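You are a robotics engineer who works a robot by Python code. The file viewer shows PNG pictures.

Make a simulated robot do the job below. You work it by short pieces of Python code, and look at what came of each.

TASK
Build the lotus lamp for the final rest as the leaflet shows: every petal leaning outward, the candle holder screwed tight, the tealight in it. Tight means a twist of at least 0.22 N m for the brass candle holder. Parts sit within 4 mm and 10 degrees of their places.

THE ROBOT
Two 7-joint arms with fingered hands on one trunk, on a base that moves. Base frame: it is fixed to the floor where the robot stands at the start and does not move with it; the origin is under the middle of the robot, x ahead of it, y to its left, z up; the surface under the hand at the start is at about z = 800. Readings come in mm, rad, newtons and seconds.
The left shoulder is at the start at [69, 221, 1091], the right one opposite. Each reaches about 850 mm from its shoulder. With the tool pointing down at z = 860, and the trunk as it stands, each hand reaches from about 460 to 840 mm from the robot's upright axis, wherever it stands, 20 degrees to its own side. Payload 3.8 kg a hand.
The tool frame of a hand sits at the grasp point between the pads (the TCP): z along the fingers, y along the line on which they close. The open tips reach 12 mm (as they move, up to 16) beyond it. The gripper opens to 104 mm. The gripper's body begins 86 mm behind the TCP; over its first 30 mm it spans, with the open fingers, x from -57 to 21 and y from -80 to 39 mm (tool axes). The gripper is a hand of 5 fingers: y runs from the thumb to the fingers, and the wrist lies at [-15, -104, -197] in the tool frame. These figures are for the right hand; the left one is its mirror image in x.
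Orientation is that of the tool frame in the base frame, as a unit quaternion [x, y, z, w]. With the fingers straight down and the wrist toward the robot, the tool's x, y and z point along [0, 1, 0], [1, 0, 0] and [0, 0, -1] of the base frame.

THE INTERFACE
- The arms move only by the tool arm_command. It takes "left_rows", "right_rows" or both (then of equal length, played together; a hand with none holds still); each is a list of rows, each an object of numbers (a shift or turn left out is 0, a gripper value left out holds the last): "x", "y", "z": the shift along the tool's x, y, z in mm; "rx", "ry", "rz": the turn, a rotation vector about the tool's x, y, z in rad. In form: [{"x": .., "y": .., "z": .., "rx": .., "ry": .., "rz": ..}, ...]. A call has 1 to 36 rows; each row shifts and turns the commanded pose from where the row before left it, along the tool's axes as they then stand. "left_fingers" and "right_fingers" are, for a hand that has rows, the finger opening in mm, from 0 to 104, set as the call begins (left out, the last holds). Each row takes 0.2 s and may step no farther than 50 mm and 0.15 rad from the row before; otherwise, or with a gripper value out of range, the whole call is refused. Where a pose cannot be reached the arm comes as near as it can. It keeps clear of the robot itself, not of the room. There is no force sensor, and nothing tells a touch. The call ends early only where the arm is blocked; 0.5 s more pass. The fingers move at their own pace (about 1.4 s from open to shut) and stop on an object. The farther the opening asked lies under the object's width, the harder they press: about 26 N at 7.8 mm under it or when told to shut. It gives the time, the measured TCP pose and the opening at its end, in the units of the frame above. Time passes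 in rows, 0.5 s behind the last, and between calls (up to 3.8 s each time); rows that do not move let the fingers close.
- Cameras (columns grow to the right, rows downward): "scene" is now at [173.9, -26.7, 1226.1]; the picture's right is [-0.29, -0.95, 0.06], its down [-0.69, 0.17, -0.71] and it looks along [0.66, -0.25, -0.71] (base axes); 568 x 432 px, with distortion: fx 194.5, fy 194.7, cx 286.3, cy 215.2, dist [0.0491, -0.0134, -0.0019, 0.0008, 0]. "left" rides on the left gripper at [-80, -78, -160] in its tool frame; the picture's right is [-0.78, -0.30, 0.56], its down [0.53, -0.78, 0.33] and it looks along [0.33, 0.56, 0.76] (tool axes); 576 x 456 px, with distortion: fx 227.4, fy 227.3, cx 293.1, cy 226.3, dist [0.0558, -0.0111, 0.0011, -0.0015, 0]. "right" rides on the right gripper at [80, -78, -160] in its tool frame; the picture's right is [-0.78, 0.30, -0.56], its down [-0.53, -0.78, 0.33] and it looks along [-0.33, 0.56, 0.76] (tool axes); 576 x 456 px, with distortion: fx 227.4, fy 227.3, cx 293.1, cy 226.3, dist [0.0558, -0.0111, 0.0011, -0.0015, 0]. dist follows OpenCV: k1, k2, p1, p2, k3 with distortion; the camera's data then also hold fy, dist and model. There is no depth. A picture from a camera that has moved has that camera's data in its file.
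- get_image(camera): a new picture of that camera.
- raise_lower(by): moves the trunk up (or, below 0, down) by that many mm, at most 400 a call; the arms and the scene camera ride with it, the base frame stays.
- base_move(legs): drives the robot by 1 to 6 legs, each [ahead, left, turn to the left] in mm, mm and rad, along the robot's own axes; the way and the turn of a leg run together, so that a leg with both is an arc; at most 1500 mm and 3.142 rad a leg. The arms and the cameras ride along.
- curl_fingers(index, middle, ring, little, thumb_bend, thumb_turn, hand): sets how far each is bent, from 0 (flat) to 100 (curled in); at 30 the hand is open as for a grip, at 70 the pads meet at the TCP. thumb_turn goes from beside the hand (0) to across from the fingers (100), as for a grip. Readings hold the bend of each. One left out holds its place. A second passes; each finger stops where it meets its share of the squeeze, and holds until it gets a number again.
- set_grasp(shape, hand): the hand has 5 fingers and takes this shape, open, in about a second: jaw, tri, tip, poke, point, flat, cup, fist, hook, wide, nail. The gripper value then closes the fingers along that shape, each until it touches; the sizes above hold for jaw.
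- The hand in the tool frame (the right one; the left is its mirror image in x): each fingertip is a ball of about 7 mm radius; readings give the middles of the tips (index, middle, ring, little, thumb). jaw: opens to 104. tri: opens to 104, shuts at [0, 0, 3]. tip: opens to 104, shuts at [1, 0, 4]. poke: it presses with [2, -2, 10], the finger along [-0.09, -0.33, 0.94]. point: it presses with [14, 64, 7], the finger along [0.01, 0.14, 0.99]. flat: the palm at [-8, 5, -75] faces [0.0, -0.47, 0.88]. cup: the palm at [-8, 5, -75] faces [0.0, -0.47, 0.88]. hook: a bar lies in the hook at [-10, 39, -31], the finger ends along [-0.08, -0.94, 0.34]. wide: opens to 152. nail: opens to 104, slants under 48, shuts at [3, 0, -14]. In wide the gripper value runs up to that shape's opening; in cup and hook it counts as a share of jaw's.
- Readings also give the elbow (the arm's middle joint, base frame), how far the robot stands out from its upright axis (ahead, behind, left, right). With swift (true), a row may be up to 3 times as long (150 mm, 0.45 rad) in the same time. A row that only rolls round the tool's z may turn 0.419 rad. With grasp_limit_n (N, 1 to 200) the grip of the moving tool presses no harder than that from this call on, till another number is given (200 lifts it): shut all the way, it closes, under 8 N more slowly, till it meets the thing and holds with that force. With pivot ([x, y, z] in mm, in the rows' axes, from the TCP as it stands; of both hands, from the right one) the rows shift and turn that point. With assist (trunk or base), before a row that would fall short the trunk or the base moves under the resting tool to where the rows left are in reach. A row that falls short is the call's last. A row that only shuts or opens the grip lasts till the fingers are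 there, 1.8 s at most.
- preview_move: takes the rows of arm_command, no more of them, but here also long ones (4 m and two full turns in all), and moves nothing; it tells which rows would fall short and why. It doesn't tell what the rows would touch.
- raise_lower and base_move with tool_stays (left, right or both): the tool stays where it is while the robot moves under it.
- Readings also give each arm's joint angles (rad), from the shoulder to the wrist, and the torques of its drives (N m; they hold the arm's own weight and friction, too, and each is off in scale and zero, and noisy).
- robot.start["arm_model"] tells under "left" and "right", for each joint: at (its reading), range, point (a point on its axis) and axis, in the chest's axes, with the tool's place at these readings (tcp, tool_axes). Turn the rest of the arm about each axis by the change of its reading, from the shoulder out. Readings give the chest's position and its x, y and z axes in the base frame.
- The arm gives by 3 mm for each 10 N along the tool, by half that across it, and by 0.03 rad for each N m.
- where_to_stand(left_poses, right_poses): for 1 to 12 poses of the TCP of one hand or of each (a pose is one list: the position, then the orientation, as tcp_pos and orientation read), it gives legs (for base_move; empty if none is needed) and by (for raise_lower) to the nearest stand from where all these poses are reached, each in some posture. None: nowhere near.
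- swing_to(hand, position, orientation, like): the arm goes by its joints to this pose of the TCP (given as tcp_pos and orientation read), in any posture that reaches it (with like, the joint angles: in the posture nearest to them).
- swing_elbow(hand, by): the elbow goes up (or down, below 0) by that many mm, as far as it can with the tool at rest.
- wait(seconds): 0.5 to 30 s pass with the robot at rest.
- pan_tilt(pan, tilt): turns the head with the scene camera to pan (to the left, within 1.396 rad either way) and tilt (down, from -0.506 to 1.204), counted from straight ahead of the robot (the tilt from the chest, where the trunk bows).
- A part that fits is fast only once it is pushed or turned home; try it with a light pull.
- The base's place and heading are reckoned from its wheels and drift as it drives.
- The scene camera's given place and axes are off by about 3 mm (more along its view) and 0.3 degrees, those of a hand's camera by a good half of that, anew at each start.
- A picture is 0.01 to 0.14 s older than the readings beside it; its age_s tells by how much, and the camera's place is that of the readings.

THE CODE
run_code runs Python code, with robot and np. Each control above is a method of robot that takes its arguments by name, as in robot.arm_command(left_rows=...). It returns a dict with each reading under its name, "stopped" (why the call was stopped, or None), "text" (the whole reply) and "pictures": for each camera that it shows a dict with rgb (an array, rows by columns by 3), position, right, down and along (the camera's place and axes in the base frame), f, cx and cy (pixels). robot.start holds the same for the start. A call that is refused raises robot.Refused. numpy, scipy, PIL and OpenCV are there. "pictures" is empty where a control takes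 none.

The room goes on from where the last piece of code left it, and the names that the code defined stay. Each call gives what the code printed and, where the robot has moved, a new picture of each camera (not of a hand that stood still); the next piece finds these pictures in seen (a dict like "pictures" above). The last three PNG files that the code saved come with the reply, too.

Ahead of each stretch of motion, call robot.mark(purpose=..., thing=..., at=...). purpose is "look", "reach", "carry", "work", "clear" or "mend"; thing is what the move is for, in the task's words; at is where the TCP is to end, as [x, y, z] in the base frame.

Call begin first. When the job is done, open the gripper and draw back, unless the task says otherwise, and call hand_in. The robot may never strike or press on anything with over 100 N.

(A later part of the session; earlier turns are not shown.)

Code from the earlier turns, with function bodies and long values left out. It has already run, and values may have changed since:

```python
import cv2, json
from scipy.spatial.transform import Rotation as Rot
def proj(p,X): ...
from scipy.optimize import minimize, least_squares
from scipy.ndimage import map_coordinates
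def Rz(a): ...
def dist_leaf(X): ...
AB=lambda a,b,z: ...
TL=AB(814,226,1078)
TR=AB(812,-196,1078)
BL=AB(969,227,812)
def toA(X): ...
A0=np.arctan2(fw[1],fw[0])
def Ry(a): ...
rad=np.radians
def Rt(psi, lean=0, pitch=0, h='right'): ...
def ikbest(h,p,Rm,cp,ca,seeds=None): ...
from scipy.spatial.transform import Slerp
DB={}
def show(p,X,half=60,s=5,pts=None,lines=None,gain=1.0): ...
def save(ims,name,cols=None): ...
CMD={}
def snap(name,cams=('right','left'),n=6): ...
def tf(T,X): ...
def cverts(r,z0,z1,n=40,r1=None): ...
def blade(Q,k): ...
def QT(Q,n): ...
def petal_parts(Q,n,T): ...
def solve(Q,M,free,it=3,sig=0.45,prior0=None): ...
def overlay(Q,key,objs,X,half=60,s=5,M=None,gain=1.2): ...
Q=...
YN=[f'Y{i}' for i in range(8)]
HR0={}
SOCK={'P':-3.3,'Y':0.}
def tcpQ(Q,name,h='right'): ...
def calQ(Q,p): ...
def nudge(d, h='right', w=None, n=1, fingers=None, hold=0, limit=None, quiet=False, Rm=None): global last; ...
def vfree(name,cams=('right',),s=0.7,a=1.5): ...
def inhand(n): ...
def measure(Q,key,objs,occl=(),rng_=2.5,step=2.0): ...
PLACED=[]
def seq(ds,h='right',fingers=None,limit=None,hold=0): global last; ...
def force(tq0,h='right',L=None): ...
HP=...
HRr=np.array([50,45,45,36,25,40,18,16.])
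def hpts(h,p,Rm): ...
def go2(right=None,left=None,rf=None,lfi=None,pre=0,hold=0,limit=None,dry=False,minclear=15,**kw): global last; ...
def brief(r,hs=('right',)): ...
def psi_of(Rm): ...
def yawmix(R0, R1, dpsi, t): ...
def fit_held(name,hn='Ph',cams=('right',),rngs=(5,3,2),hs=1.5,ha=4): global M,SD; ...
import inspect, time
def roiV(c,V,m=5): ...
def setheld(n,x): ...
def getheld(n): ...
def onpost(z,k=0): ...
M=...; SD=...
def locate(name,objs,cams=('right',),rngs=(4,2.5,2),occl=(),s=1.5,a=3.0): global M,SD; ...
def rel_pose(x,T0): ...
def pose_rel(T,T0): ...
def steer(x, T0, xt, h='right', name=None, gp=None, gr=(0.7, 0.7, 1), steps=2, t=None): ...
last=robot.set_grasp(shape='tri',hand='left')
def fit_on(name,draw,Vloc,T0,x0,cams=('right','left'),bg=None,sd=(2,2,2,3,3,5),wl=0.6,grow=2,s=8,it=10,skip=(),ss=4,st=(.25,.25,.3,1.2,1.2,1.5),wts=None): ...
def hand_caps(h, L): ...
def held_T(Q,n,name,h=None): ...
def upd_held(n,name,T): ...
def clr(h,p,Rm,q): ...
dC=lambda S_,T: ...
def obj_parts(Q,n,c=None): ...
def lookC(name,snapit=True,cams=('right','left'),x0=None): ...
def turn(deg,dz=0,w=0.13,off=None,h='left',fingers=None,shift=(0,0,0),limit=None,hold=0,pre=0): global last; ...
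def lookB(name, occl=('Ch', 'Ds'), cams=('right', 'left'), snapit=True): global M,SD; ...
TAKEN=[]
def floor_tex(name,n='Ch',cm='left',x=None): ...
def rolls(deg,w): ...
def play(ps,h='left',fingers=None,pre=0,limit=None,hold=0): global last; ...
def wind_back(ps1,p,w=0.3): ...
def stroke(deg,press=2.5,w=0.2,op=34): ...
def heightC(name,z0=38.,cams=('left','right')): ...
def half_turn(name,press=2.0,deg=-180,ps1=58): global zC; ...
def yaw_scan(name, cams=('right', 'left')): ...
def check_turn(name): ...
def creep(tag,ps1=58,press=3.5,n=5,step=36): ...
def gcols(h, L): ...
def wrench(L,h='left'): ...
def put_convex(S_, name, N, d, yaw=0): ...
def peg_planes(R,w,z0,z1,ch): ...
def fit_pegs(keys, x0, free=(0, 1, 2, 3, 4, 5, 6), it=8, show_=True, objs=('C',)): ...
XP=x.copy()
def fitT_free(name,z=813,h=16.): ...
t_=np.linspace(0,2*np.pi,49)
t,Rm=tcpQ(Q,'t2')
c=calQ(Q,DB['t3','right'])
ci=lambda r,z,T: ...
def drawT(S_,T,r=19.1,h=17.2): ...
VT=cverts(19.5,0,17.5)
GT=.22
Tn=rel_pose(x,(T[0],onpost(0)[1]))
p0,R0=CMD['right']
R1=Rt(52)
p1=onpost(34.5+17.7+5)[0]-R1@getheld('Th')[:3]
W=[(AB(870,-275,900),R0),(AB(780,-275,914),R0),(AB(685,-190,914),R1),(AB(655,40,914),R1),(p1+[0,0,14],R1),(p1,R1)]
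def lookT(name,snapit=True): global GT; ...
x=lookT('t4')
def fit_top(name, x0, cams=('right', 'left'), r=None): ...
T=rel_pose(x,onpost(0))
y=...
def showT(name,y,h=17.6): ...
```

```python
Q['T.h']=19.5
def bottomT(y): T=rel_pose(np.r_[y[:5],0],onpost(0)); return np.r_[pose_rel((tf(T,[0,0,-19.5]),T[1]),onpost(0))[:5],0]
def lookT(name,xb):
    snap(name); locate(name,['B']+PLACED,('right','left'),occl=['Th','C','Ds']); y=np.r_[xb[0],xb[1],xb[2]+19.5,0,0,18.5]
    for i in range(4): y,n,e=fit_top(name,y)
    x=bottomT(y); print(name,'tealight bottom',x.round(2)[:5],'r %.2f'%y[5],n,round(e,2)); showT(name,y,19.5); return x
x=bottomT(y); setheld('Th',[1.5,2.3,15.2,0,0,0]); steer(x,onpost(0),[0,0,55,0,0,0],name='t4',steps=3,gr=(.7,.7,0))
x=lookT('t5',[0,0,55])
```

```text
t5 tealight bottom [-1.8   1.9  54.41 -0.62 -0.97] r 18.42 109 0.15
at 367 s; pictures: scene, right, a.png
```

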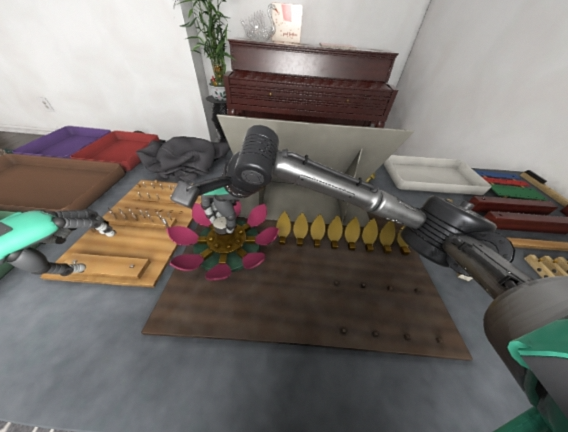

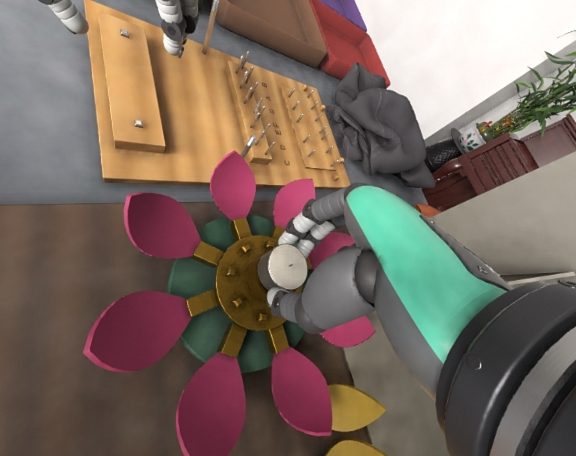

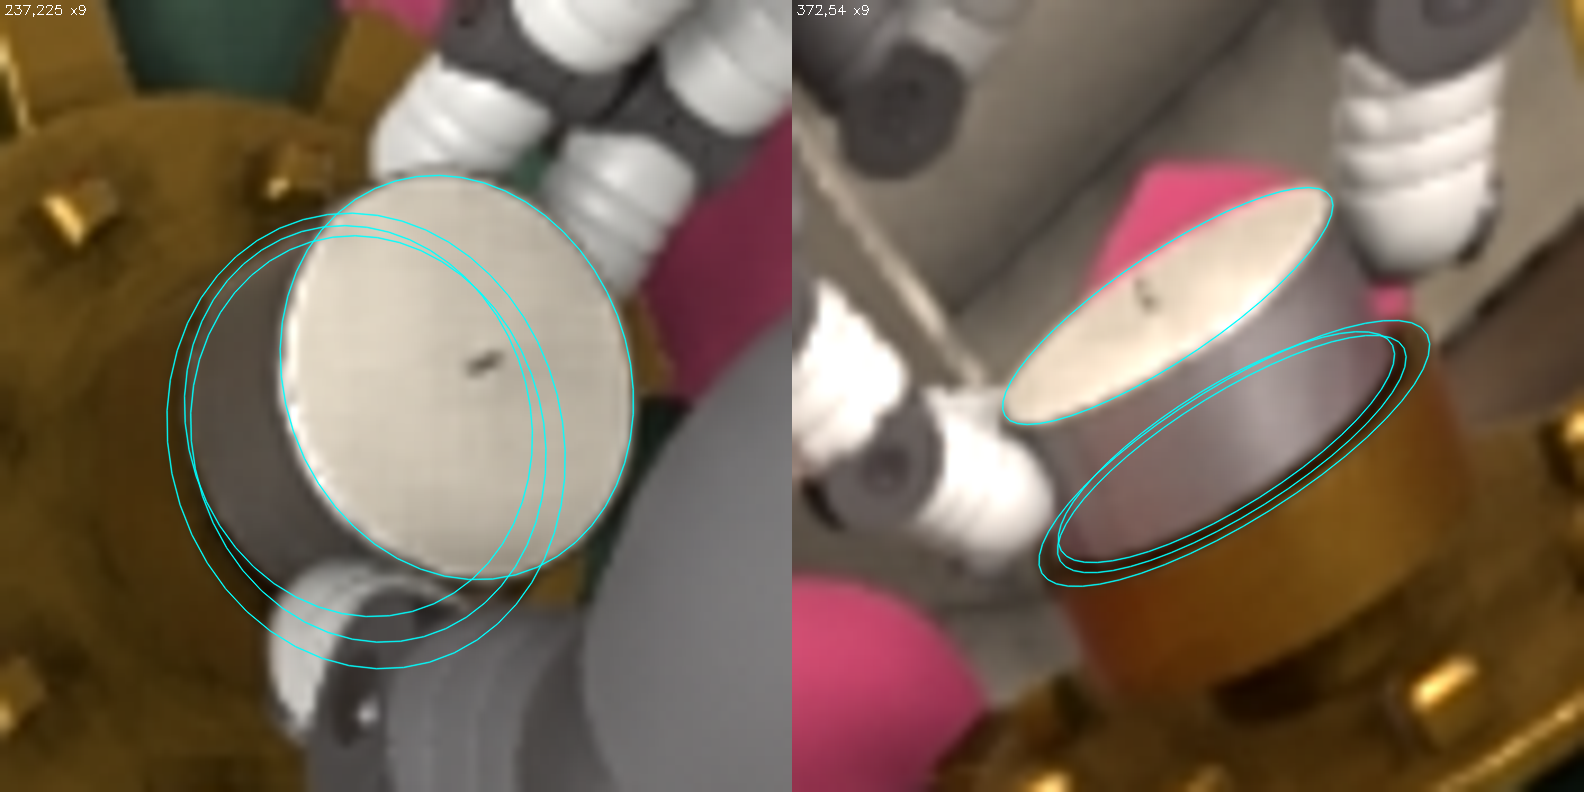

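```python
steer(x,onpost(0),[0,0,54.2,0,0,0],name='t5',steps=2,gp=0.75,gr=(0,0,0))
x=lookT('t6',[0,0,54.2]); tq0=np.array(last['right_joint torques'])
```

```text
t6 tealight bottom [-1.07  0.3  54.09 -0.78 -0.98] r 18.39 110 0.15
at 367 s; pictures: scene, a.png
```

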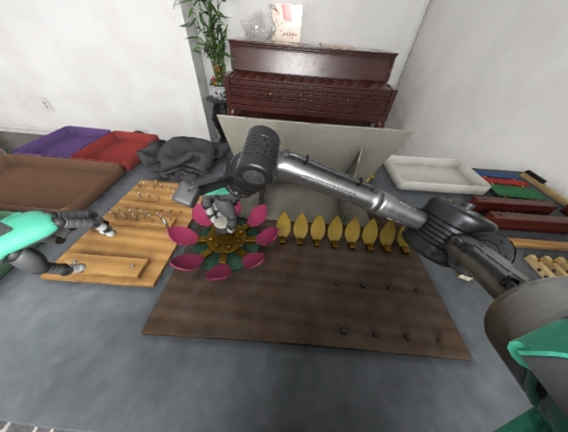

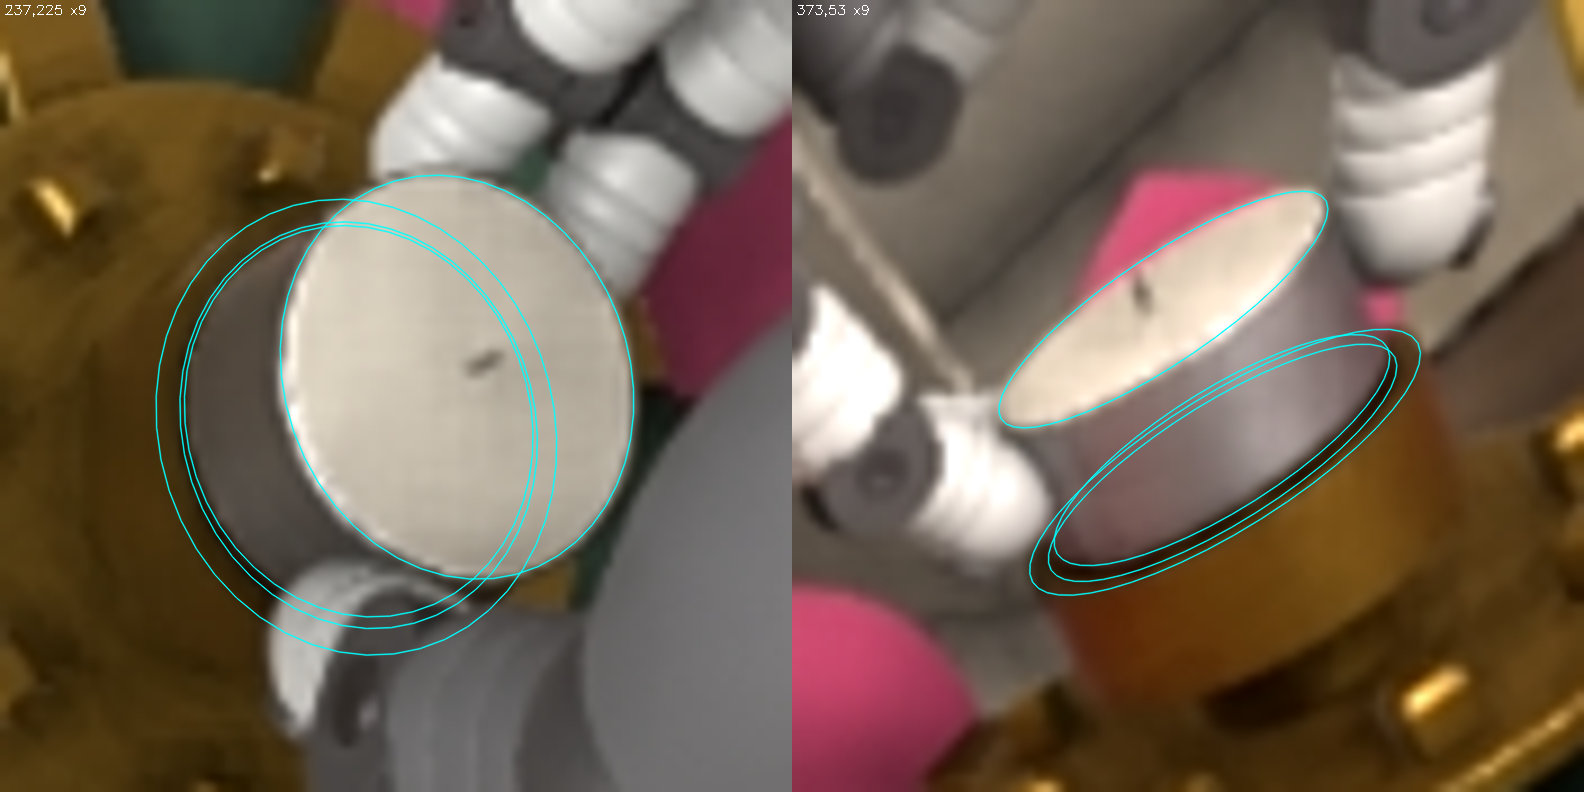

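```python
robot.mark(purpose="work",thing="tealight",at=(CMD['right'][0]-[0,0,7]).tolist())
R_=onpost(0)[1]; seq([R_@[0.85,-0.2,-0.6],[0,0,-1.6],[0,0,-2.3],[0,0,-2.3]]); print(force(tq0))
x=lookT('t7',[0,0,48])
```

```text
t 368.4 | right A[675.3, 199.1, 892.3] op 30.4 q [1.3, 0.6, -1.08, 2.01, 0.9, -1.4, 0.7]
[-0.  -2.1 -2.2]
t7 tealight bottom [ 0.66 -0.39 48.51 -0.69 -1.2 ] r 18.49 97 0.14
at 368 s; pictures: scene, right, a.png
```

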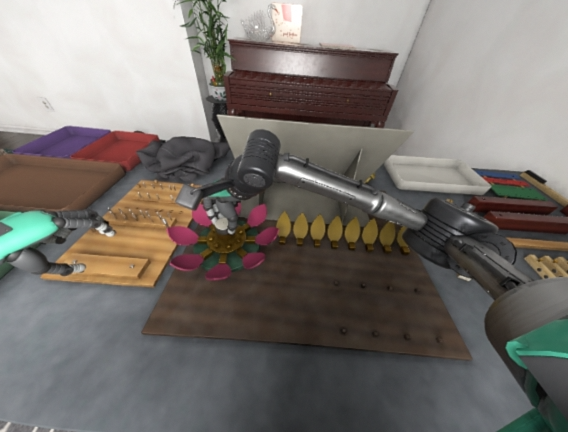

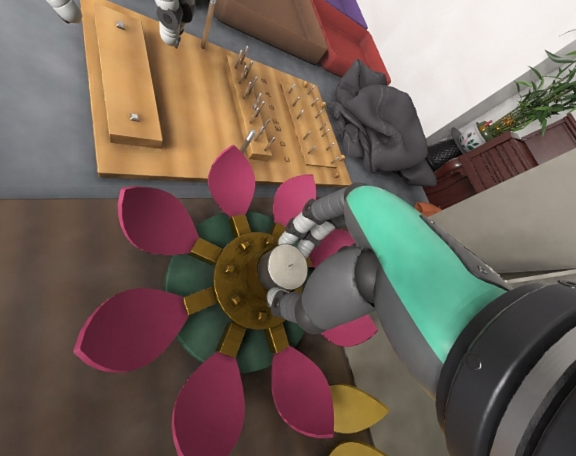

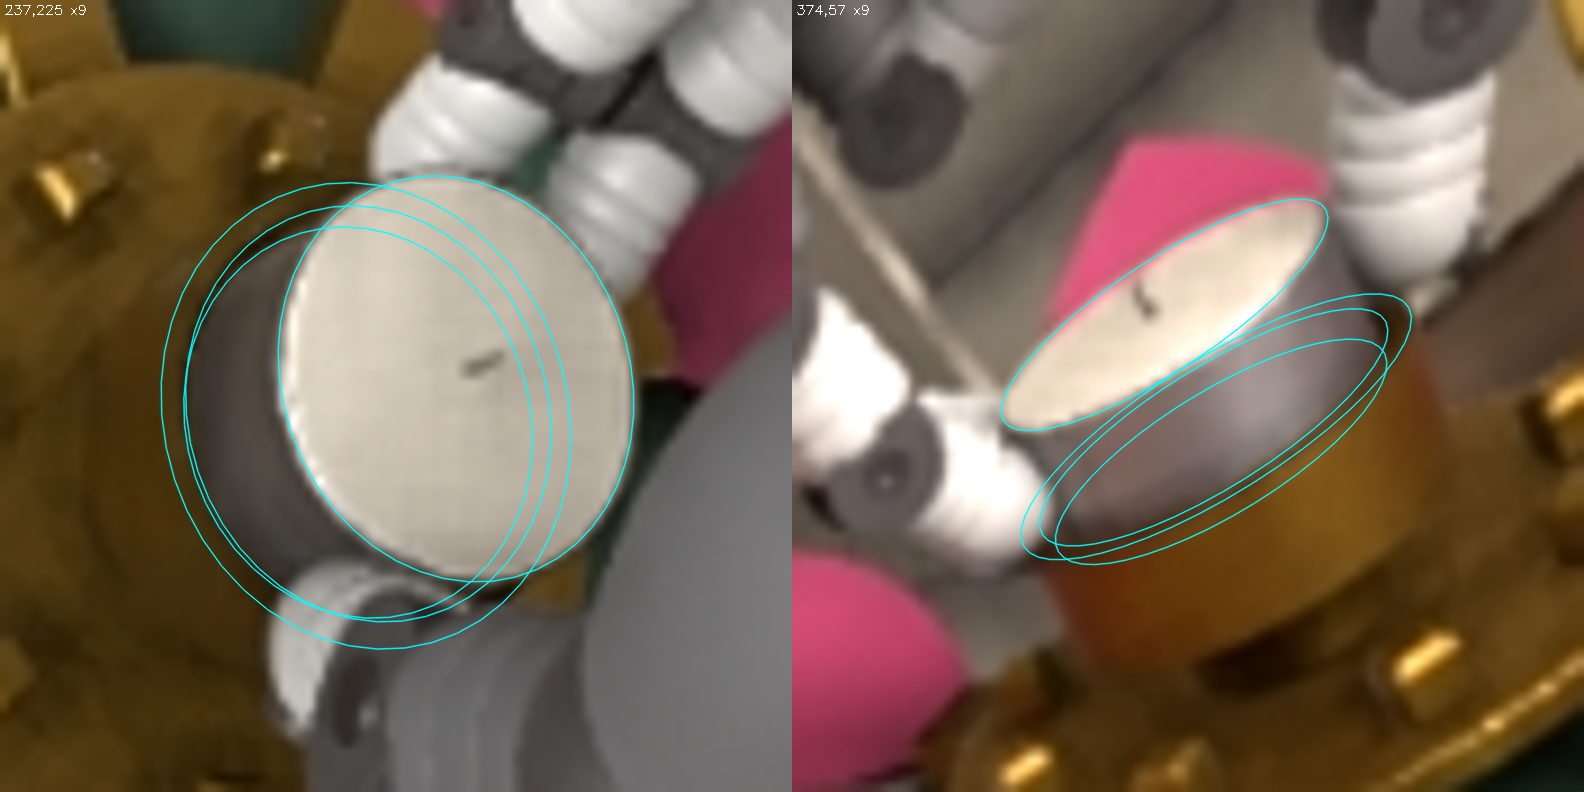

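```python
nudge(R_@[-0.3,0.2,-2.2],n=2); print(force(tq0))
robot.mark(purpose="clear",thing="tealight",at=(CMD['right'][0]+[0,0,30]).tolist())
nudge([0,0,0],fingers=48); nudge([0,0,22],n=2)
setheld('Th',[0,0,42,0,0,0]); x=lookT('t8',[0,0,42.3])
```

```text
t 369.3 | right A[676.0, 199.1, 891.1] op 31.1 q [1.3, 0.6, -1.08, 2.02, 0.89, -1.39, 0.71]
[-2.4 -2.6 -3. ]
t 370.8 | right A[675.9, 198.7, 889.4] op 47.3 q [1.29, 0.6, -1.09, 2.01, 0.89, -1.39, 0.7]
t 371.6 | right A[675.8, 198.2, 911.5] op 47.9 q [1.33, 0.59, -1.06, 2.01, 0.93, -1.44, 0.7]
t8 tealight bottom [-0.51  0.35 43.18 -0.45 -1.82] r 18.54 143 0.16
at 372 s; pictures: scene, right, a.png
```

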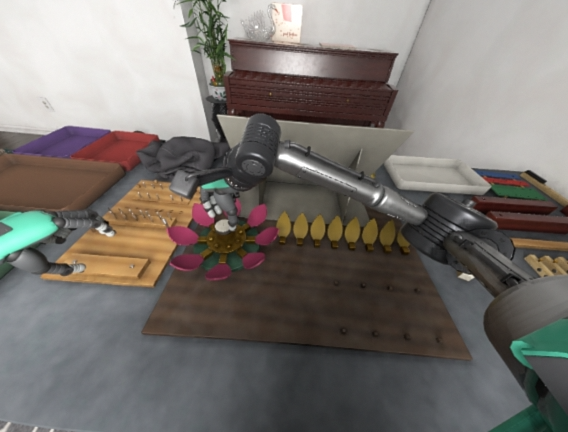

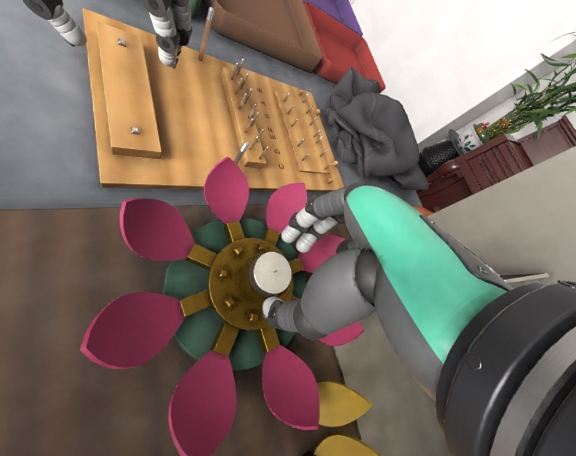

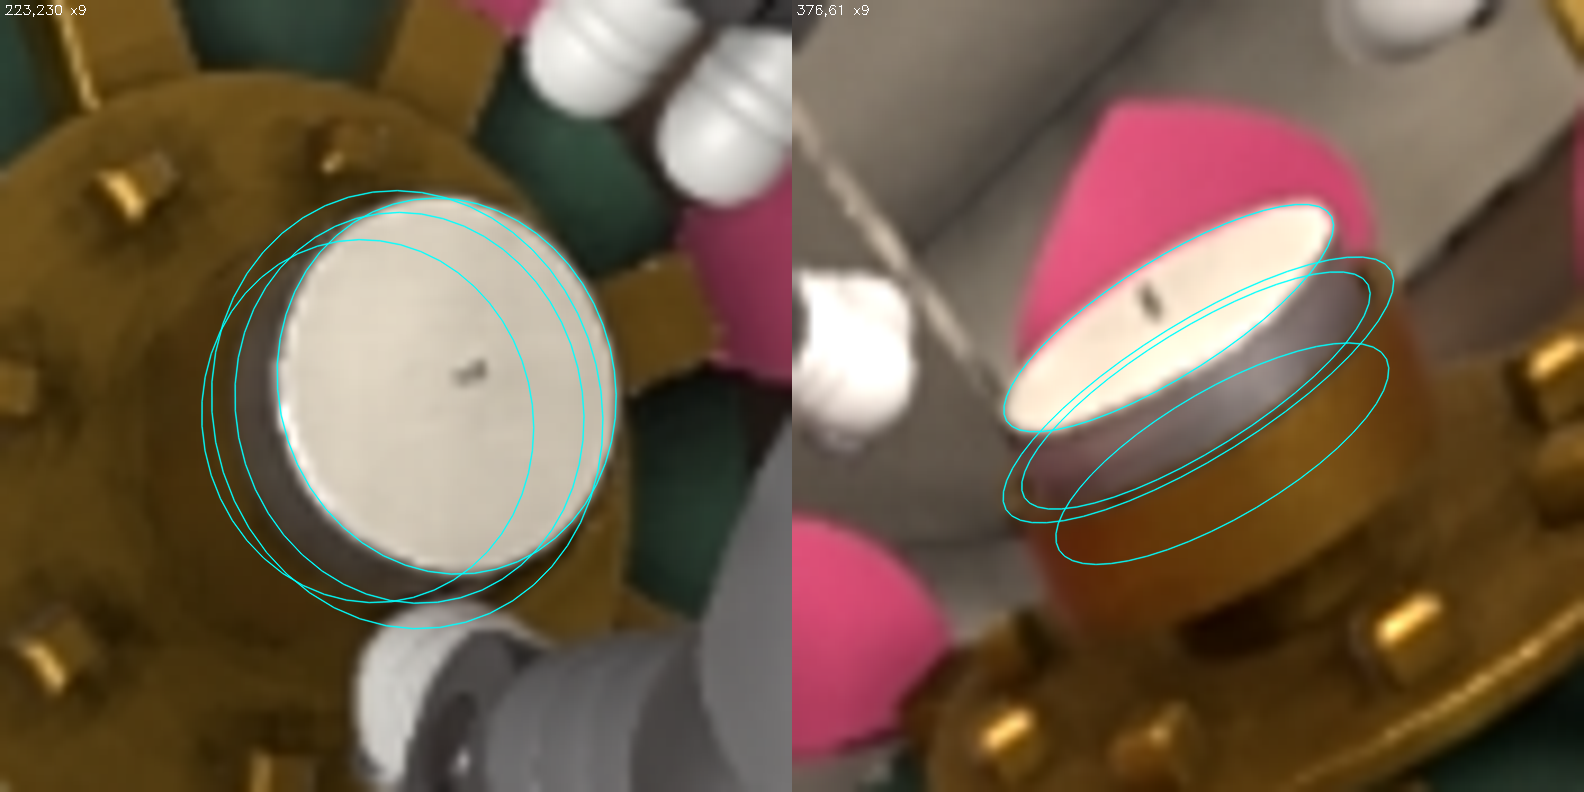

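```python
for k in('hx','hy','hz','rx','ry','rz'): Q.pop('Th.'+k,None)
Q.update({'T.a':Q['B.a'],'T.b':Q['B.b'],'T.z':Q['zb']+Q['B.h']+43.2,'T.r':19.})
def follow(): 
    for n in 'CTS': Q[n+'.a']=Q['B.a']; Q[n+'.b']=Q['B.b']
locate('t8',['B']+PLACED,('right','left'),occl=['T','C','Ds'])
x,e,n=fit_pegs([('t8','right'),('t8','left'),('t4','right'),('c19','left'),('c20','right')],XP,objs=('C','T')); print(x.round(2),e,n); XP=x
Q.update({'Ds.z':XP[2]-4,'Ds.yaw':XP[3],'Ds.R':XP[4],'Ds.dx':0.,'Ds.dy':0.})
def ypose(k,dz=0,Qq=None):
    Qq=Qq or Q; T=QT(Qq,'B'); Z=Rz(rad(22.5+Qq['Ds.yaw']+45*k)); return tf(T,Z@[Qq['Ds.R']-SOCK['Y'],0,Qq['B.h']+Qq['Ds.z']+4+dz]),T[1]@Z
def bladept(s):
    V=blade(Q,'Y.'); mid=(V[:21]+V[21:42][::-1]+V[42:63]+V[63:][::-1])/4; u=s/Q['Y.Lb']*20
    return np.array([np.interp(u,np.arange(21),mid[:,j]) for j in range(3)]),Q['Y.al0']+(Q['Y.al1']-Q['Y.al0'])*s/Q['Y.Lb']
PPY=np.array([0,0,3.3])
def gripY(T,s=30,tilt=5.5,lean=0):
    P,el=bladept(s); Rm=T[1]@Rz(-A0)@Rt(0,0,-(90-el)+tilt)@Ry(-rad(lean)); return tf(T,P)-Rm@PPY,Rm
def cloud(n,T=None):
    out=[]
    D=petal_parts(Q,n,T) if T is not None else obj_parts(Q,n)
    for pn,(V,kd) in D.items():
        if len(V)==84: out+=[V[:21]+(V[21:42][::-1]-V[:21])*u for u in np.linspace(0,1,7)]+[V[42:]]
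        elif len(V)==8: out+=[V[0]+np.array([[i,j,k] for i in(0,.5,1) for j in(0,.5,1) for k in(0,.5,1)])@np.array([V[4]-V[0],V[2]-V[0],V[1]-V[0]])]
        else: out+=[V,(V+V.mean(0)*[1,1,0]+V*[0,0,1])/2]
    return np.vstack(out)
def capdist(C,p,Rm,X):
    Y=(X-p)@Rm; d=1e9
    for a,b,r in C:
        u=np.clip((Y-a)@(b-a)/((b-a)@(b-a)),0,1); d=min(d,np.linalg.norm(Y-a-u[:,None]*(b-a),axis=1).min()-r)
    return d
def caps_at(op): o=op/2+6.5; return hand_caps('right',{'right_fingertips':[[9,o,4],[-9,o,3.7],[-25,-5,-62],[-36,-6,-68],[0,-o,2.7]]})
cp=np.array(last['chest position']);ca=np.array(last['chest axes']); q0=np.array(last['right_joint angles'])
print(bladept(30),SOCK)
for i in(7,4,0):
    p,Rm=gripY(QT(Q,f'Y{i}')); X=np.vstack([cloud(f'Y{j}') for j in range(i)]+[cloud(n) for n in PLACED]); m,q=ikbest('right',p,Rm,cp,ca); print('rack',i,toA(p).round(1),'near %.1f'%capdist(caps_at(24),p,Rm,X),'own %.1f'%capdist(caps_at(24),p,Rm,cloud(f'Y{i}')),'ik %.2f'%m,q.round(2),'leaflet',clr('right',p,Rm,q),clr('right',p+[0,0,80],Rm,q))
for k in range(8):
    p,Rm=gripY(ypose(k)); X=np.vstack([cloud('Yx',ypose(j)) for j in range(8) if j!=k]+[cloud(n) for n in PLACED+['T','C']]); m,q=ikbest('right',p,Rm,cp,ca); print('lamp',k,round(psi_of(Rm)),'near %.1f'%capdist(caps_at(24),p,Rm,X),'ik %.2f'%m,q.round(2),'leaflet',clr('right',p,Rm,q),clr('right',p+[0,0,50],Rm,q))
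```

```text
[ 0.21  0.06 20.03 -4.79 35.14  6.58  8.82] 3.573191209500706 20
(array([28.70677662,  0.        , 32.42481963]), 57.81393899708373) {'P': -4.2, 'Y': 0.0, 'S': 0}
rack 7 [ 737.1 -256.3  848.3] near 17.1 own 10.2 ik 0.57 [ 0.42  1.89 -0.48  1.94  1.68 -1.08  0.61] leaflet 53 44
rack 4 [ 734.7 -117.6  848.3] near 16.9 own 10.2 ik 0.50 [ 1.81  1.38 -1.67  2.01  1.4  -1.41  0.99] leaflet 32 29
rack 0 [731.3  65.9 848.3] near 12.0 own 10.2 ik 0.60 [ 1.87  0.81 -1.75  1.8   1.44 -1.41  1.35] leaflet 36 33
lamp 0 24 near 13.6 ik 0.60 [ 1.89  0.26 -1.69  1.26  1.56 -1.41  0.94] leaflet 31 26
lamp 1 69 near 13.0 ik 0.54 [ 1.81  0.14 -1.57  1.18  1.56 -1.41  0.2 ] leaflet 62 62
lamp 2 114 near 14.8 ik 0.53 [ 1.82  0.13 -1.59  1.32  1.69 -1.41 -0.45] leaflet 109 109
lamp 3 159 near 12.9 ik 0.60 [ 1.91  0.23 -1.69  1.57  1.87 -1.41 -1.11] leaflet 137 137
lamp 4 -156 near 13.7 ik 0.60 [ 2.08  0.35 -1.85  1.78  2.   -1.41 -1.88] leaflet 133 135
lamp 5 -111 near 13.7 ik 0.28 [ 2.1   0.49 -1.89  1.84  1.89 -1.51 -2.72] leaflet 54 59
lamp 6 -66 near 15.1 ik 0.37 [ 2.19  0.48 -2.03  1.72  1.82 -1.44  2.63] leaflet 6 16
lamp 7 -21 near 14.4 ik 0.60 [ 2.06  0.4  -1.91  1.48  1.68 -1.41  1.77] leaflet 22 30
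at 372 s; pictures: a.png
```

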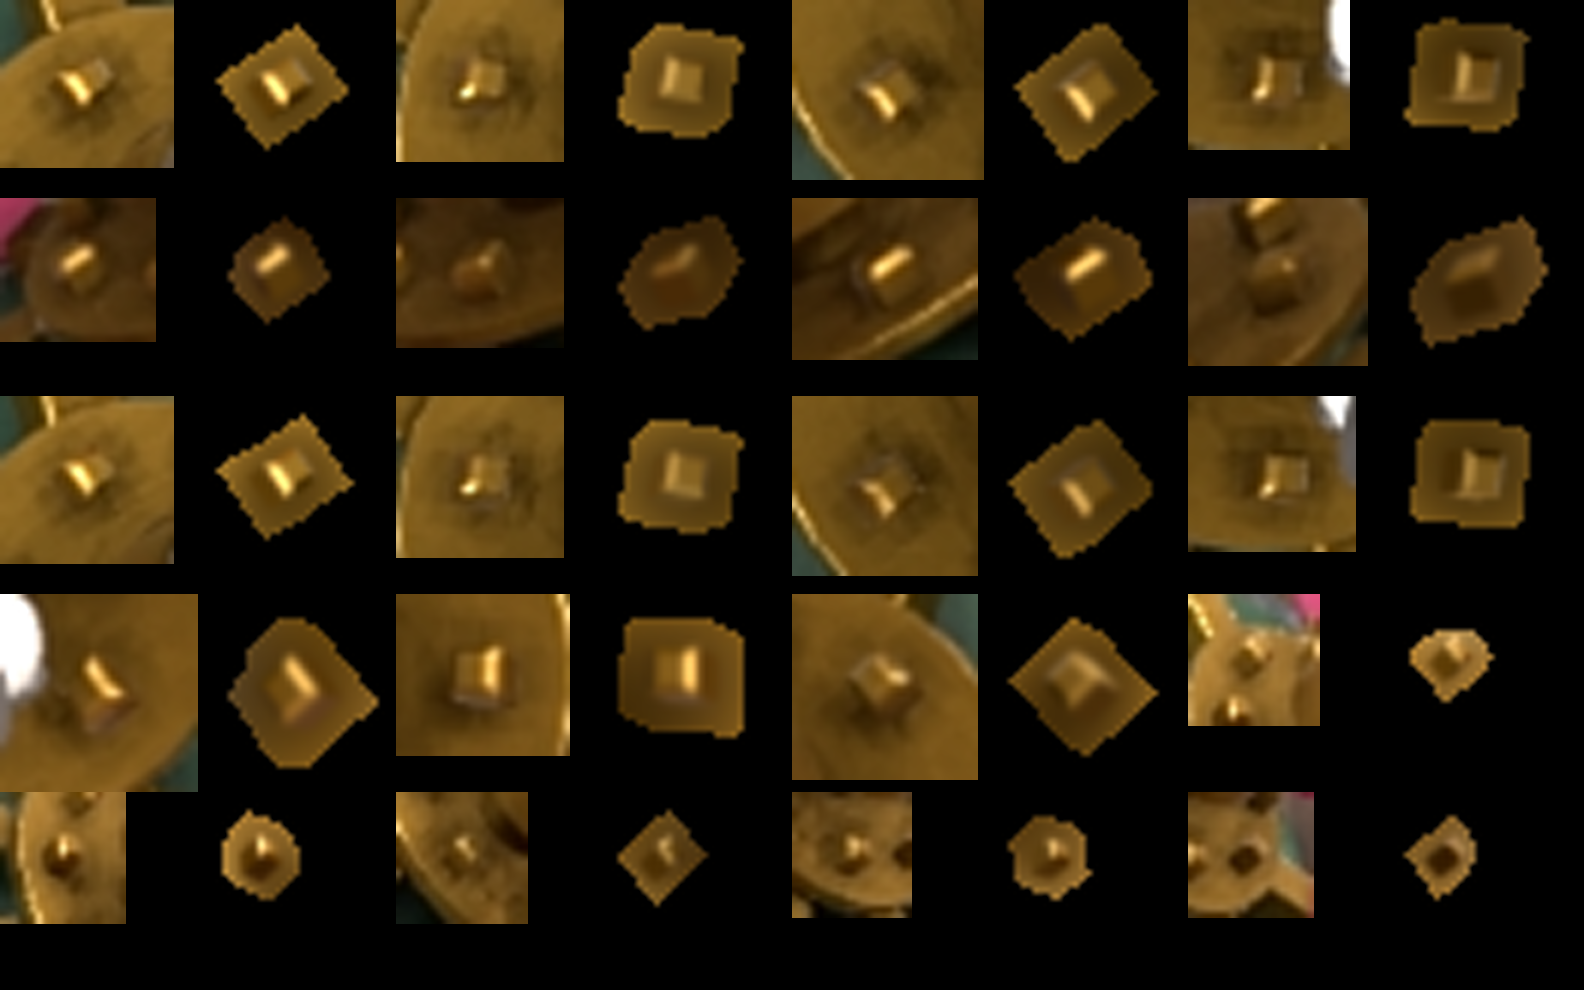

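```python
Q['Ds.yaw']=-5.0; Q['Ds.R']=35.0; YP=[]
def obst(skip=()): return np.vstack([cloud(n) for n in [y for y in YN if y not in TAKEN]+PLACED+YP+['T','C'] if n not in skip]+[tf(QT(Q,'T'),[[0,0,25]])])
def check_path(PS,op,held=None,skip=(),upto=None):
    from scipy.spatial import cKDTree
    X=obst(skip); C=caps_at(op); ps=[CMD['right']]+PS['right']; dh=1e9; dp=1e9; tr=cKDTree(X); loc=cloud('Yx',(np.zeros(3),np.eye(3)))
    for (pa,Ra),(pb,Rb) in zip(ps[:-1],ps[1:]):
        for u in(.25,.5,.75,1):
            p=pa+(pb-pa)*u; Rm=Slerp([0,1],Rot.from_matrix([Ra,Rb]))(u).as_matrix(); dh=min(dh,capdist(C,p,Rm,X))
            if held: d,Rr=inhand(held); dp=min(dp,tr.query(tf((p+Rm@d,Rm@Rr),loc))[0].min())
    return round(dh,1),round(dp,1)
def to_rackY(i,via=None,dpsi=None,lean=0,dry=False,s=30):
    p,Rm=gripY(QT(Q,f'Y{i}'),s=s,lean=lean); p0,R0=CMD['right']; pre=p-56*Rm[:,2]; dpsi=psi_of(Rm)-psi_of(R0) if dpsi is None else dpsi
    via=via or []; n=len(via); W=[(q,yawmix(R0,Rm,dpsi,t)) for q,t in via]+[(pre-24*Rm[:,2]+AB(-14,0,0),Rm),(pre,Rm)]
    PS=go2(W,dry=True,w=0.145,v=46); ck=check_path(PS,24); print('   hand to things',ck[0])
    if dry: return
    if ck[0]<6: raise RuntimeError('too near')
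    robot.mark(purpose="reach",thing="yellow petal",at=p.tolist()); go2(W,rf=24,w=0.145,v=46)
def rack_err(name,i,s=30,lean=0):
    global M,SD
    n=f'Y{i}'; snap(name,('right',)); F=vfree(name,('right',),1.5,3.0); F.update({n+'.a':.4,n+'.b':.4,n+'.yaw':.8}); objs=[y for y in YN if y not in TAKEN]+(['B']+PLACED if i<5 else [])
    for rg in (4,2.5,2):
        M=measure(Q,(name,'right'),objs,['T','C','Ds']+YP if i<5 else [],rng_=rg,step=2.5); e,SD=solve(Q,M,F)
    t,Rm=tcpQ(Q,name); p,Rg=gripY(QT(Q,n),s=s,lean=lean); d=p-t; w=Rot.from_matrix(Rg@Rm.T).as_rotvec()
    print(name,'fit %.2f'%e,'grip target in tool',(Rm.T@d).round(2),'turn',np.degrees(Rm.T@w).round(1)); return d,w
to_rackY(7,via=[(AB(672,150,935),.1),(AB(690,-100,945),.75)])
d,w=rack_err('y1_a',7); print(last['right_fingertips'])
save([overlay(Q,('y1_a','right'),['Y7','Y6'],QT(Q,'Y7')[0]+AB(25,0,35),90,5,M)],'a.png'); time.sleep(1)
```

```text
rows 13 clear leaflet/other hand (13, 199) 
   hand to things 10.6
rows 13 clear leaflet/other hand (13, 199) 
Traceback (most recent call last):
  File "code175", line 25, in <module>
    to_rackY(7,via=[(AB(672,150,935),.1),(AB(690,-100,945),.75)])
    ~~~~~~~~^^^^^^^^^^^^^^^^^^^^^^^^^^^^^^^^^^^^^^^^^^^^^^^^^^^^^
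  File "code175", line 17, in to_rackY
    robot.mark(purpose="reach",thing="yellow petal",at=p.tolist()); go2(W,rf=24,w=0.145,v=46)
                                                                    ~~~^^^^^^^^^^^^^^^^^^^^^^
  File "code63", line 32, in go2
    if not okk or min(cl)<minclear: raise RuntimeError('path refused by my check')
                                    ^^^^^^^^^^^^^^^^^^^^^^^^^^^^^^^^^^^^^^^^^^^^^^
RuntimeError: path refused by my check
at 372 s; pictures: scene
```

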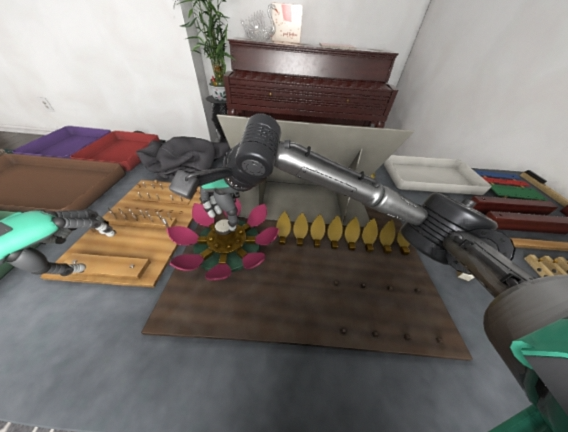

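```python
print(np.c_[HP,HRr]); print(toA(TL),toA(TR),toA(BL))
for i in(7,5,2,0):
    p,Rm=gripY(QT(Q,f'Y{i}'))
    for b in(0,30,50,56):
        X=hpts('right',p-b*Rm[:,2],Rm); d=dist_leaf(X)-HRr; print(i,b,d.argmin(),round(d.min(),1),end=' | ')
    print()
# measure the leaflet's top edge anew in this stance
ims=[]
for key in[('c20','scene'),('c7','left'),('t1','right')]:
    c=calQ(Q,DB[key]); im=np.clip(c['avg']*1.2,0,255).astype(np.uint8); im=cv2.resize(im,None,fx=2,fy=2)
    for a_,b_ in((TL,TR),(TL,BL),(TR,TR+BL-TL),(BL,TR+BL-TL)):
        uv=proj(c,a_+(b_-a_)*np.linspace(0,1,40)[:,None])
        for u in uv:
            if u[0]>-100: cv2.circle(im,(int(u[0]*2+.5),int(u[1]*2+.5)),2,(255,0,0),-1)
    ims.append(im)
save(ims[:2],'a.png'); time.sleep(1)
```

```text
[[ -15. -104. -197.   50.]
 [ -15.  -70. -150.   45.]
 [ -15.  -30. -100.   45.]
 [  80.  -78. -160.   36.]
 [  45.  -90. -185.   25.]
 [ -30.   15.  -60.   40.]
 [   0.  -35.  -50.   18.]
 [   0.    0.    0.   16.]]
[ 813.98757836  225.99655124 1078.        ] [ 811.98760888 -195.99700904 1078.        ] [968.98521306 226.99653598 812.        ]
7 0 4 53.4 | 7 30 3 29.7 | 7 50 3 16.3 | 7 56 3 13.2 | 
5 0 0 30.8 | 5 30 0 19.9 | 5 50 1 7.5 | 5 56 1 3.2 | 
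2 0 0 34.2 | 2 30 0 23.2 | 2 50 1 10.7 | 2 56 1 6.5 | 
0 0 0 36.3 | 0 30 0 25.2 | 0 50 1 12.7 | 0 56 1 8.5 |
at 372 s; pictures: none, as the robot has not moved
```

```python
_bp=bladept
def bladept(s):
    Lb=Q['Y.Lb']
    if s<=Lb: return _bp(s)
    P,el=_bp(Lb); return P+(s-Lb)*np.array([np.cos(rad(el)),0,np.sin(rad(el))]),el
def along(T,s,s0=30,lean=0):
    # hand poses that follow the blade; above the grip the tilt eases off only part of the way
    P,el=bladept(s); el0=bladept(s0)[1]; Rm=T[1]@Rz(-A0)@Rt(0,0,-(90-(el0+0.6*(el-el0)))+5.5)@Ry(-rad(lean)); return tf(T,P)-Rm@PPY,Rm
SPRE=88
for s in(88,75,60,45,30):
    p,Rm=along(QT(Q,'Y5'),s); X=hpts('right',p,Rm); print(s,toA(p).round(0),'own %.1f'%capdist(caps_at(24),p,Rm,cloud('Y5')),'leaflet %.0f'%(dist_leaf(X)-HRr).min())
def to_rackY(i,via=None,dpsi=None,lean=0,dry=False,s=30,pre=()):
    T=QT(Q,f'Y{i}'); p,_=gripY(T,s=s,lean=lean); p1,Rm=along(T,SPRE,s,lean); p0,R0=pre[-1] if pre else CMD['right']; dpsi=psi_of(Rm)-psi_of(R0) if dpsi is None else dpsi
    W=list(pre)+[(q,yawmix(R0,Rm,dpsi,t)) for q,t in via or []]+[(p1+AB(-8,0,18),Rm),(p1,Rm)]
    PS=go2(W,dry=True,w=0.145,v=46); ck=check_path(PS,24); print('   hand to things',ck[0])
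    if dry: return
    if ck[0]<5: raise RuntimeError('too near')
    robot.mark(purpose="reach",thing="yellow petal",at=p.tolist()); go2(W,rf=24,w=0.145,v=46)
def rack_err(name,i,s=30,lean=0,at=None):
    global M,SD
    n=f'Y{i}'; snap(name,('right',)); F=vfree(name,('right',),1.5,3.0); F.update({n+'.a':.4,n+'.b':.4,n+'.yaw':.8}); objs=[y for y in YN if y not in TAKEN]+(['B']+PLACED if i<5 else [])
    for rg in (4,2.5,2):
        M=measure(Q,(name,'right'),objs,['T','C','Ds']+YP if i<5 else [],rng_=rg,step=2.5); e,SD=solve(Q,M,F)
    t,Rm=tcpQ(Q,name); p,Rg=along(QT(Q,n),at or s,s,lean); d=p-t; w=Rot.from_matrix(Rg@Rm.T).as_rotvec()
    print(name,'fit %.2f'%e,'target in tool',(Rm.T@d).round(2),'turn',np.degrees(Rm.T@w).round(1)); return d,w
to_rackY(7,via=[(AB(672,150,935),.1),(AB(690,-100,940),.75)])
d,w=rack_err('y1_a',7,at=SPRE); print(last['right_fingertips'])
save([overlay(Q,('y1_a','right'),['Y7','Y6'],QT(Q,'Y7')[0]+AB(25,0,35),90,5,M)],'a.png'); time.sleep(1)
```

```text
88 [ 753. -164.  903.] own 15.7 leaflet 46
75 [ 751. -164.  890.] own 9.9 leaflet 52
60 [ 748. -164.  876.] own 10.0 leaflet 49
45 [ 743. -164.  862.] own 10.1 leaflet 41
30 [ 736. -164.  848.] own 10.2 leaflet 31
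rows 12 clear leaflet/other hand (61, 200) 
   hand to things 10.7
rows 12 clear leaflet/other hand (61, 200) 
t 374.5 | right A[755.3, -259.6, 904.4] op 22.9 q [1.1, 1.88, -0.92, 2.07, 1.49, -1.14, 0.67]
   err right [ 0.9 -3.6  1.2]
y1_a fit 0.33 target in tool [ 3.12 -0.08  0.96] turn [-0.  -0.3  0.1]
[[9.3, 19.3, 3.7], [-9.8, 18.8, 3.8], [-25.7, -6.9, -54.6], [-35.8, -8.6, -62.0], [-0.2, -19.8, 2.9]]
at 374 s; pictures: scene, right, a.png
```

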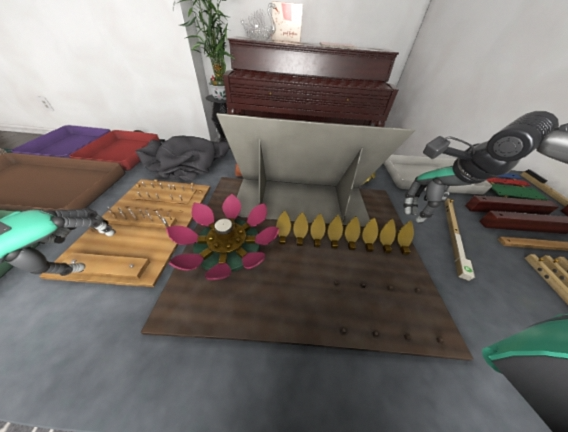

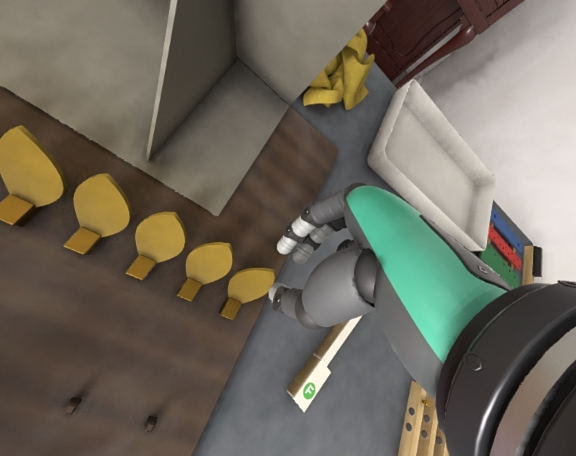

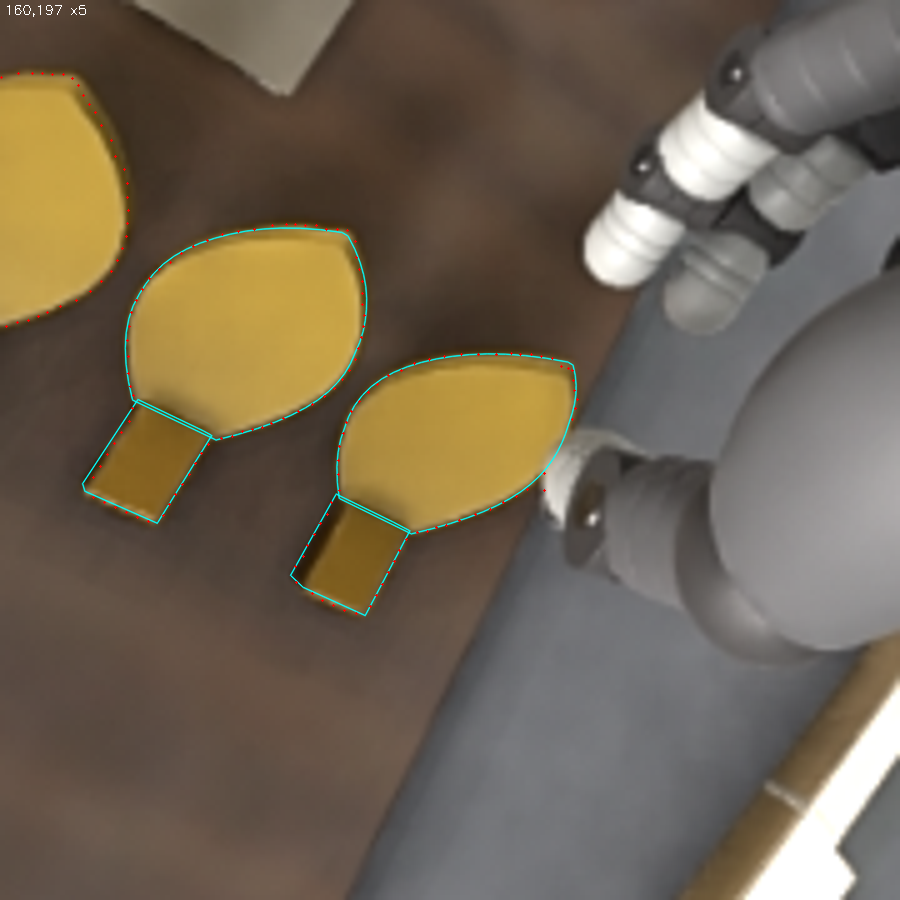

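```python
def down_blade(i,d,s=30,lean=0,g=0.4):
    T=QT(Q,f'Y{i}'); base=CMD['right'][0]-along(T,SPRE,s,lean)[0]
    go2([(along(T,u,s,lean)[0]+base+g*d,along(T,u,s,lean)[1]) for u in (70,50,s)],v=20,w=0.1)
down_blade(7,d)
d,w=rack_err('y1_b',7); print(last['right_fingertips'])
save([overlay(Q,('y1_b','right'),['Y7','Y6'],QT(Q,'Y7')[0]+AB(25,0,35),90,5,M)],'a.png'); time.sleep(1)
```

```text
rows 5 clear leaflet/other hand (53, 563) 
t 376.0 | right A[735.5, -254.8, 847.5] op 22.9 q [1.02, 1.74, -0.94, 1.96, 1.52, -1.26, 0.63]
   err right [-1.5  0.2 -0.5]
y1_b fit 0.33 target in tool [-0.52  1.44 -0.86] turn [ 0.3 -0.2 -0.1]
[[9.3, 19.3, 3.7], [-9.8, 18.8, 3.8], [-25.7, -6.9, -54.6], [-35.8, -8.6, -62.0], [-0.2, -19.8, 2.9]]
at 376 s; pictures: scene, right, a.png
```

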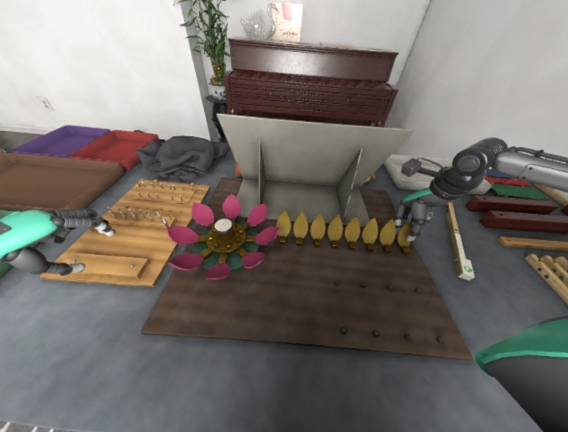

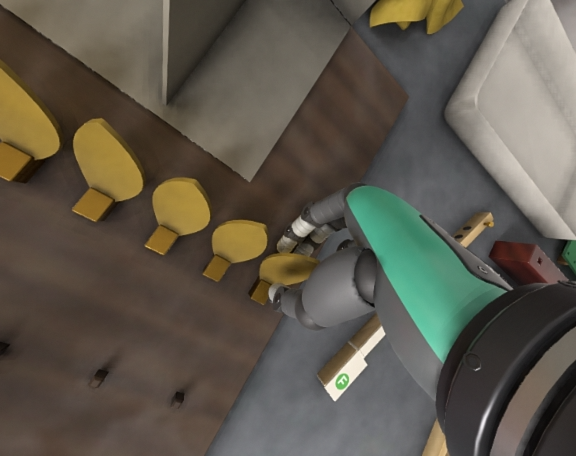

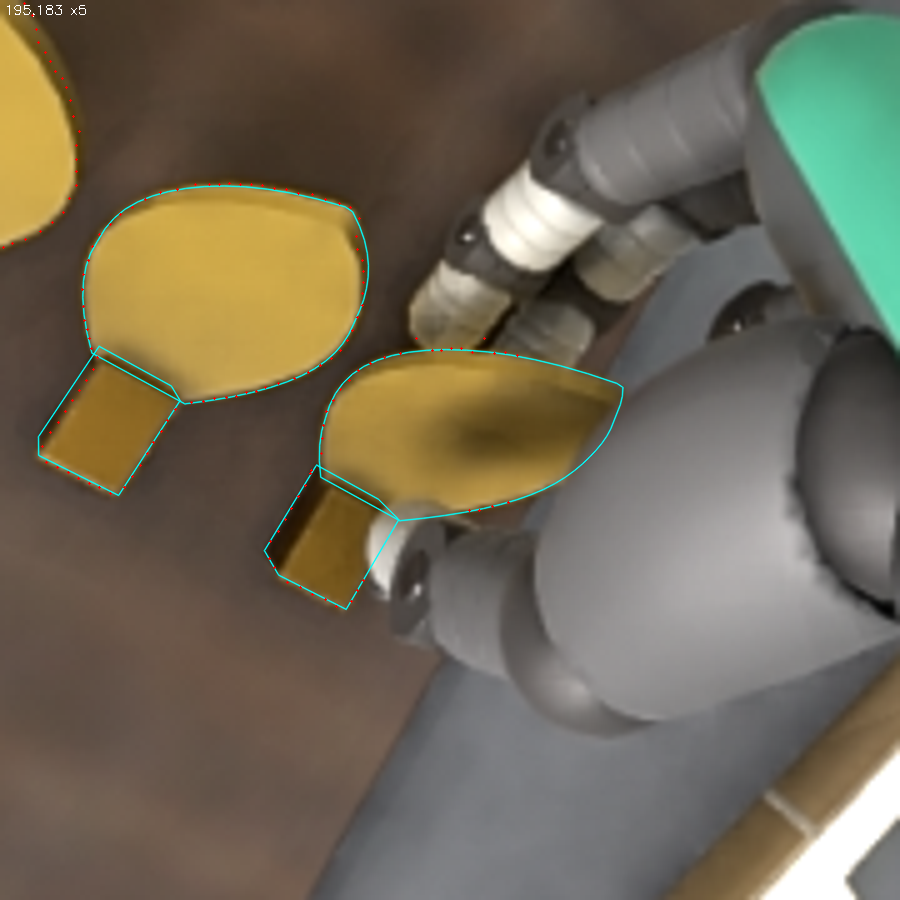

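```python
print(last['right_bend']); t,Rm=tcpQ(Q,'y1_b'); T=QT(Q,'Y7'); HR0['Yh']=Rm.T@T[1]; setheld('Yh',np.r_[Rm.T@(T[0]-t),0,0,0]); tq0=np.array(last['right_joint torques'])
last=robot.curl_fingers(index=73,middle=73,thumb_bend=72,hand='right'); brief(last); print(last['right_fingertips'],last['right_bend'],force(tq0))
snap('y1_c',('right',)); locate('y1_c',['Y6','Y5','Y4','Y3']); fit_held('y1_c','Yh',hs=2,ha=5); print('on rack',pose_rel(held_T(Q,'Yh','y1_c'),T).round(2))
save([overlay(Q,('y1_c','right'),['Yh','Y6'],QT(Q,'Y7')[0]+AB(25,0,35),70,6)],'a.png'); time.sleep(1)
```

```text
[60.0, 61.0, 95.0, 96.0, 61.0, 100.0]
t 377.2 | right A[736.6, -256.3, 847.0] op 0.3 q [1.02, 1.74, -0.94, 1.96, 1.52, -1.26, 0.62]
[[3.6, 2.4, 1.1], [-10.4, 1.2, -0.9], [-25.7, -6.9, -54.6], [-35.8, -8.6, -62.0], [-0.2, -11.1, 2.6]] [72.0, 73.0, 95.0, 96.0, 68.0, 100.0] [-2.  -2.6  2.2]
   in hand [-1.71, -11.07, 44.13, -5.39, 0.2, 0.62] fit 0.12 76
on rack [-0.31 -0.39  0.16  0.02 -5.1  -0.59]
at 377 s; pictures: scene, right, a.png
```

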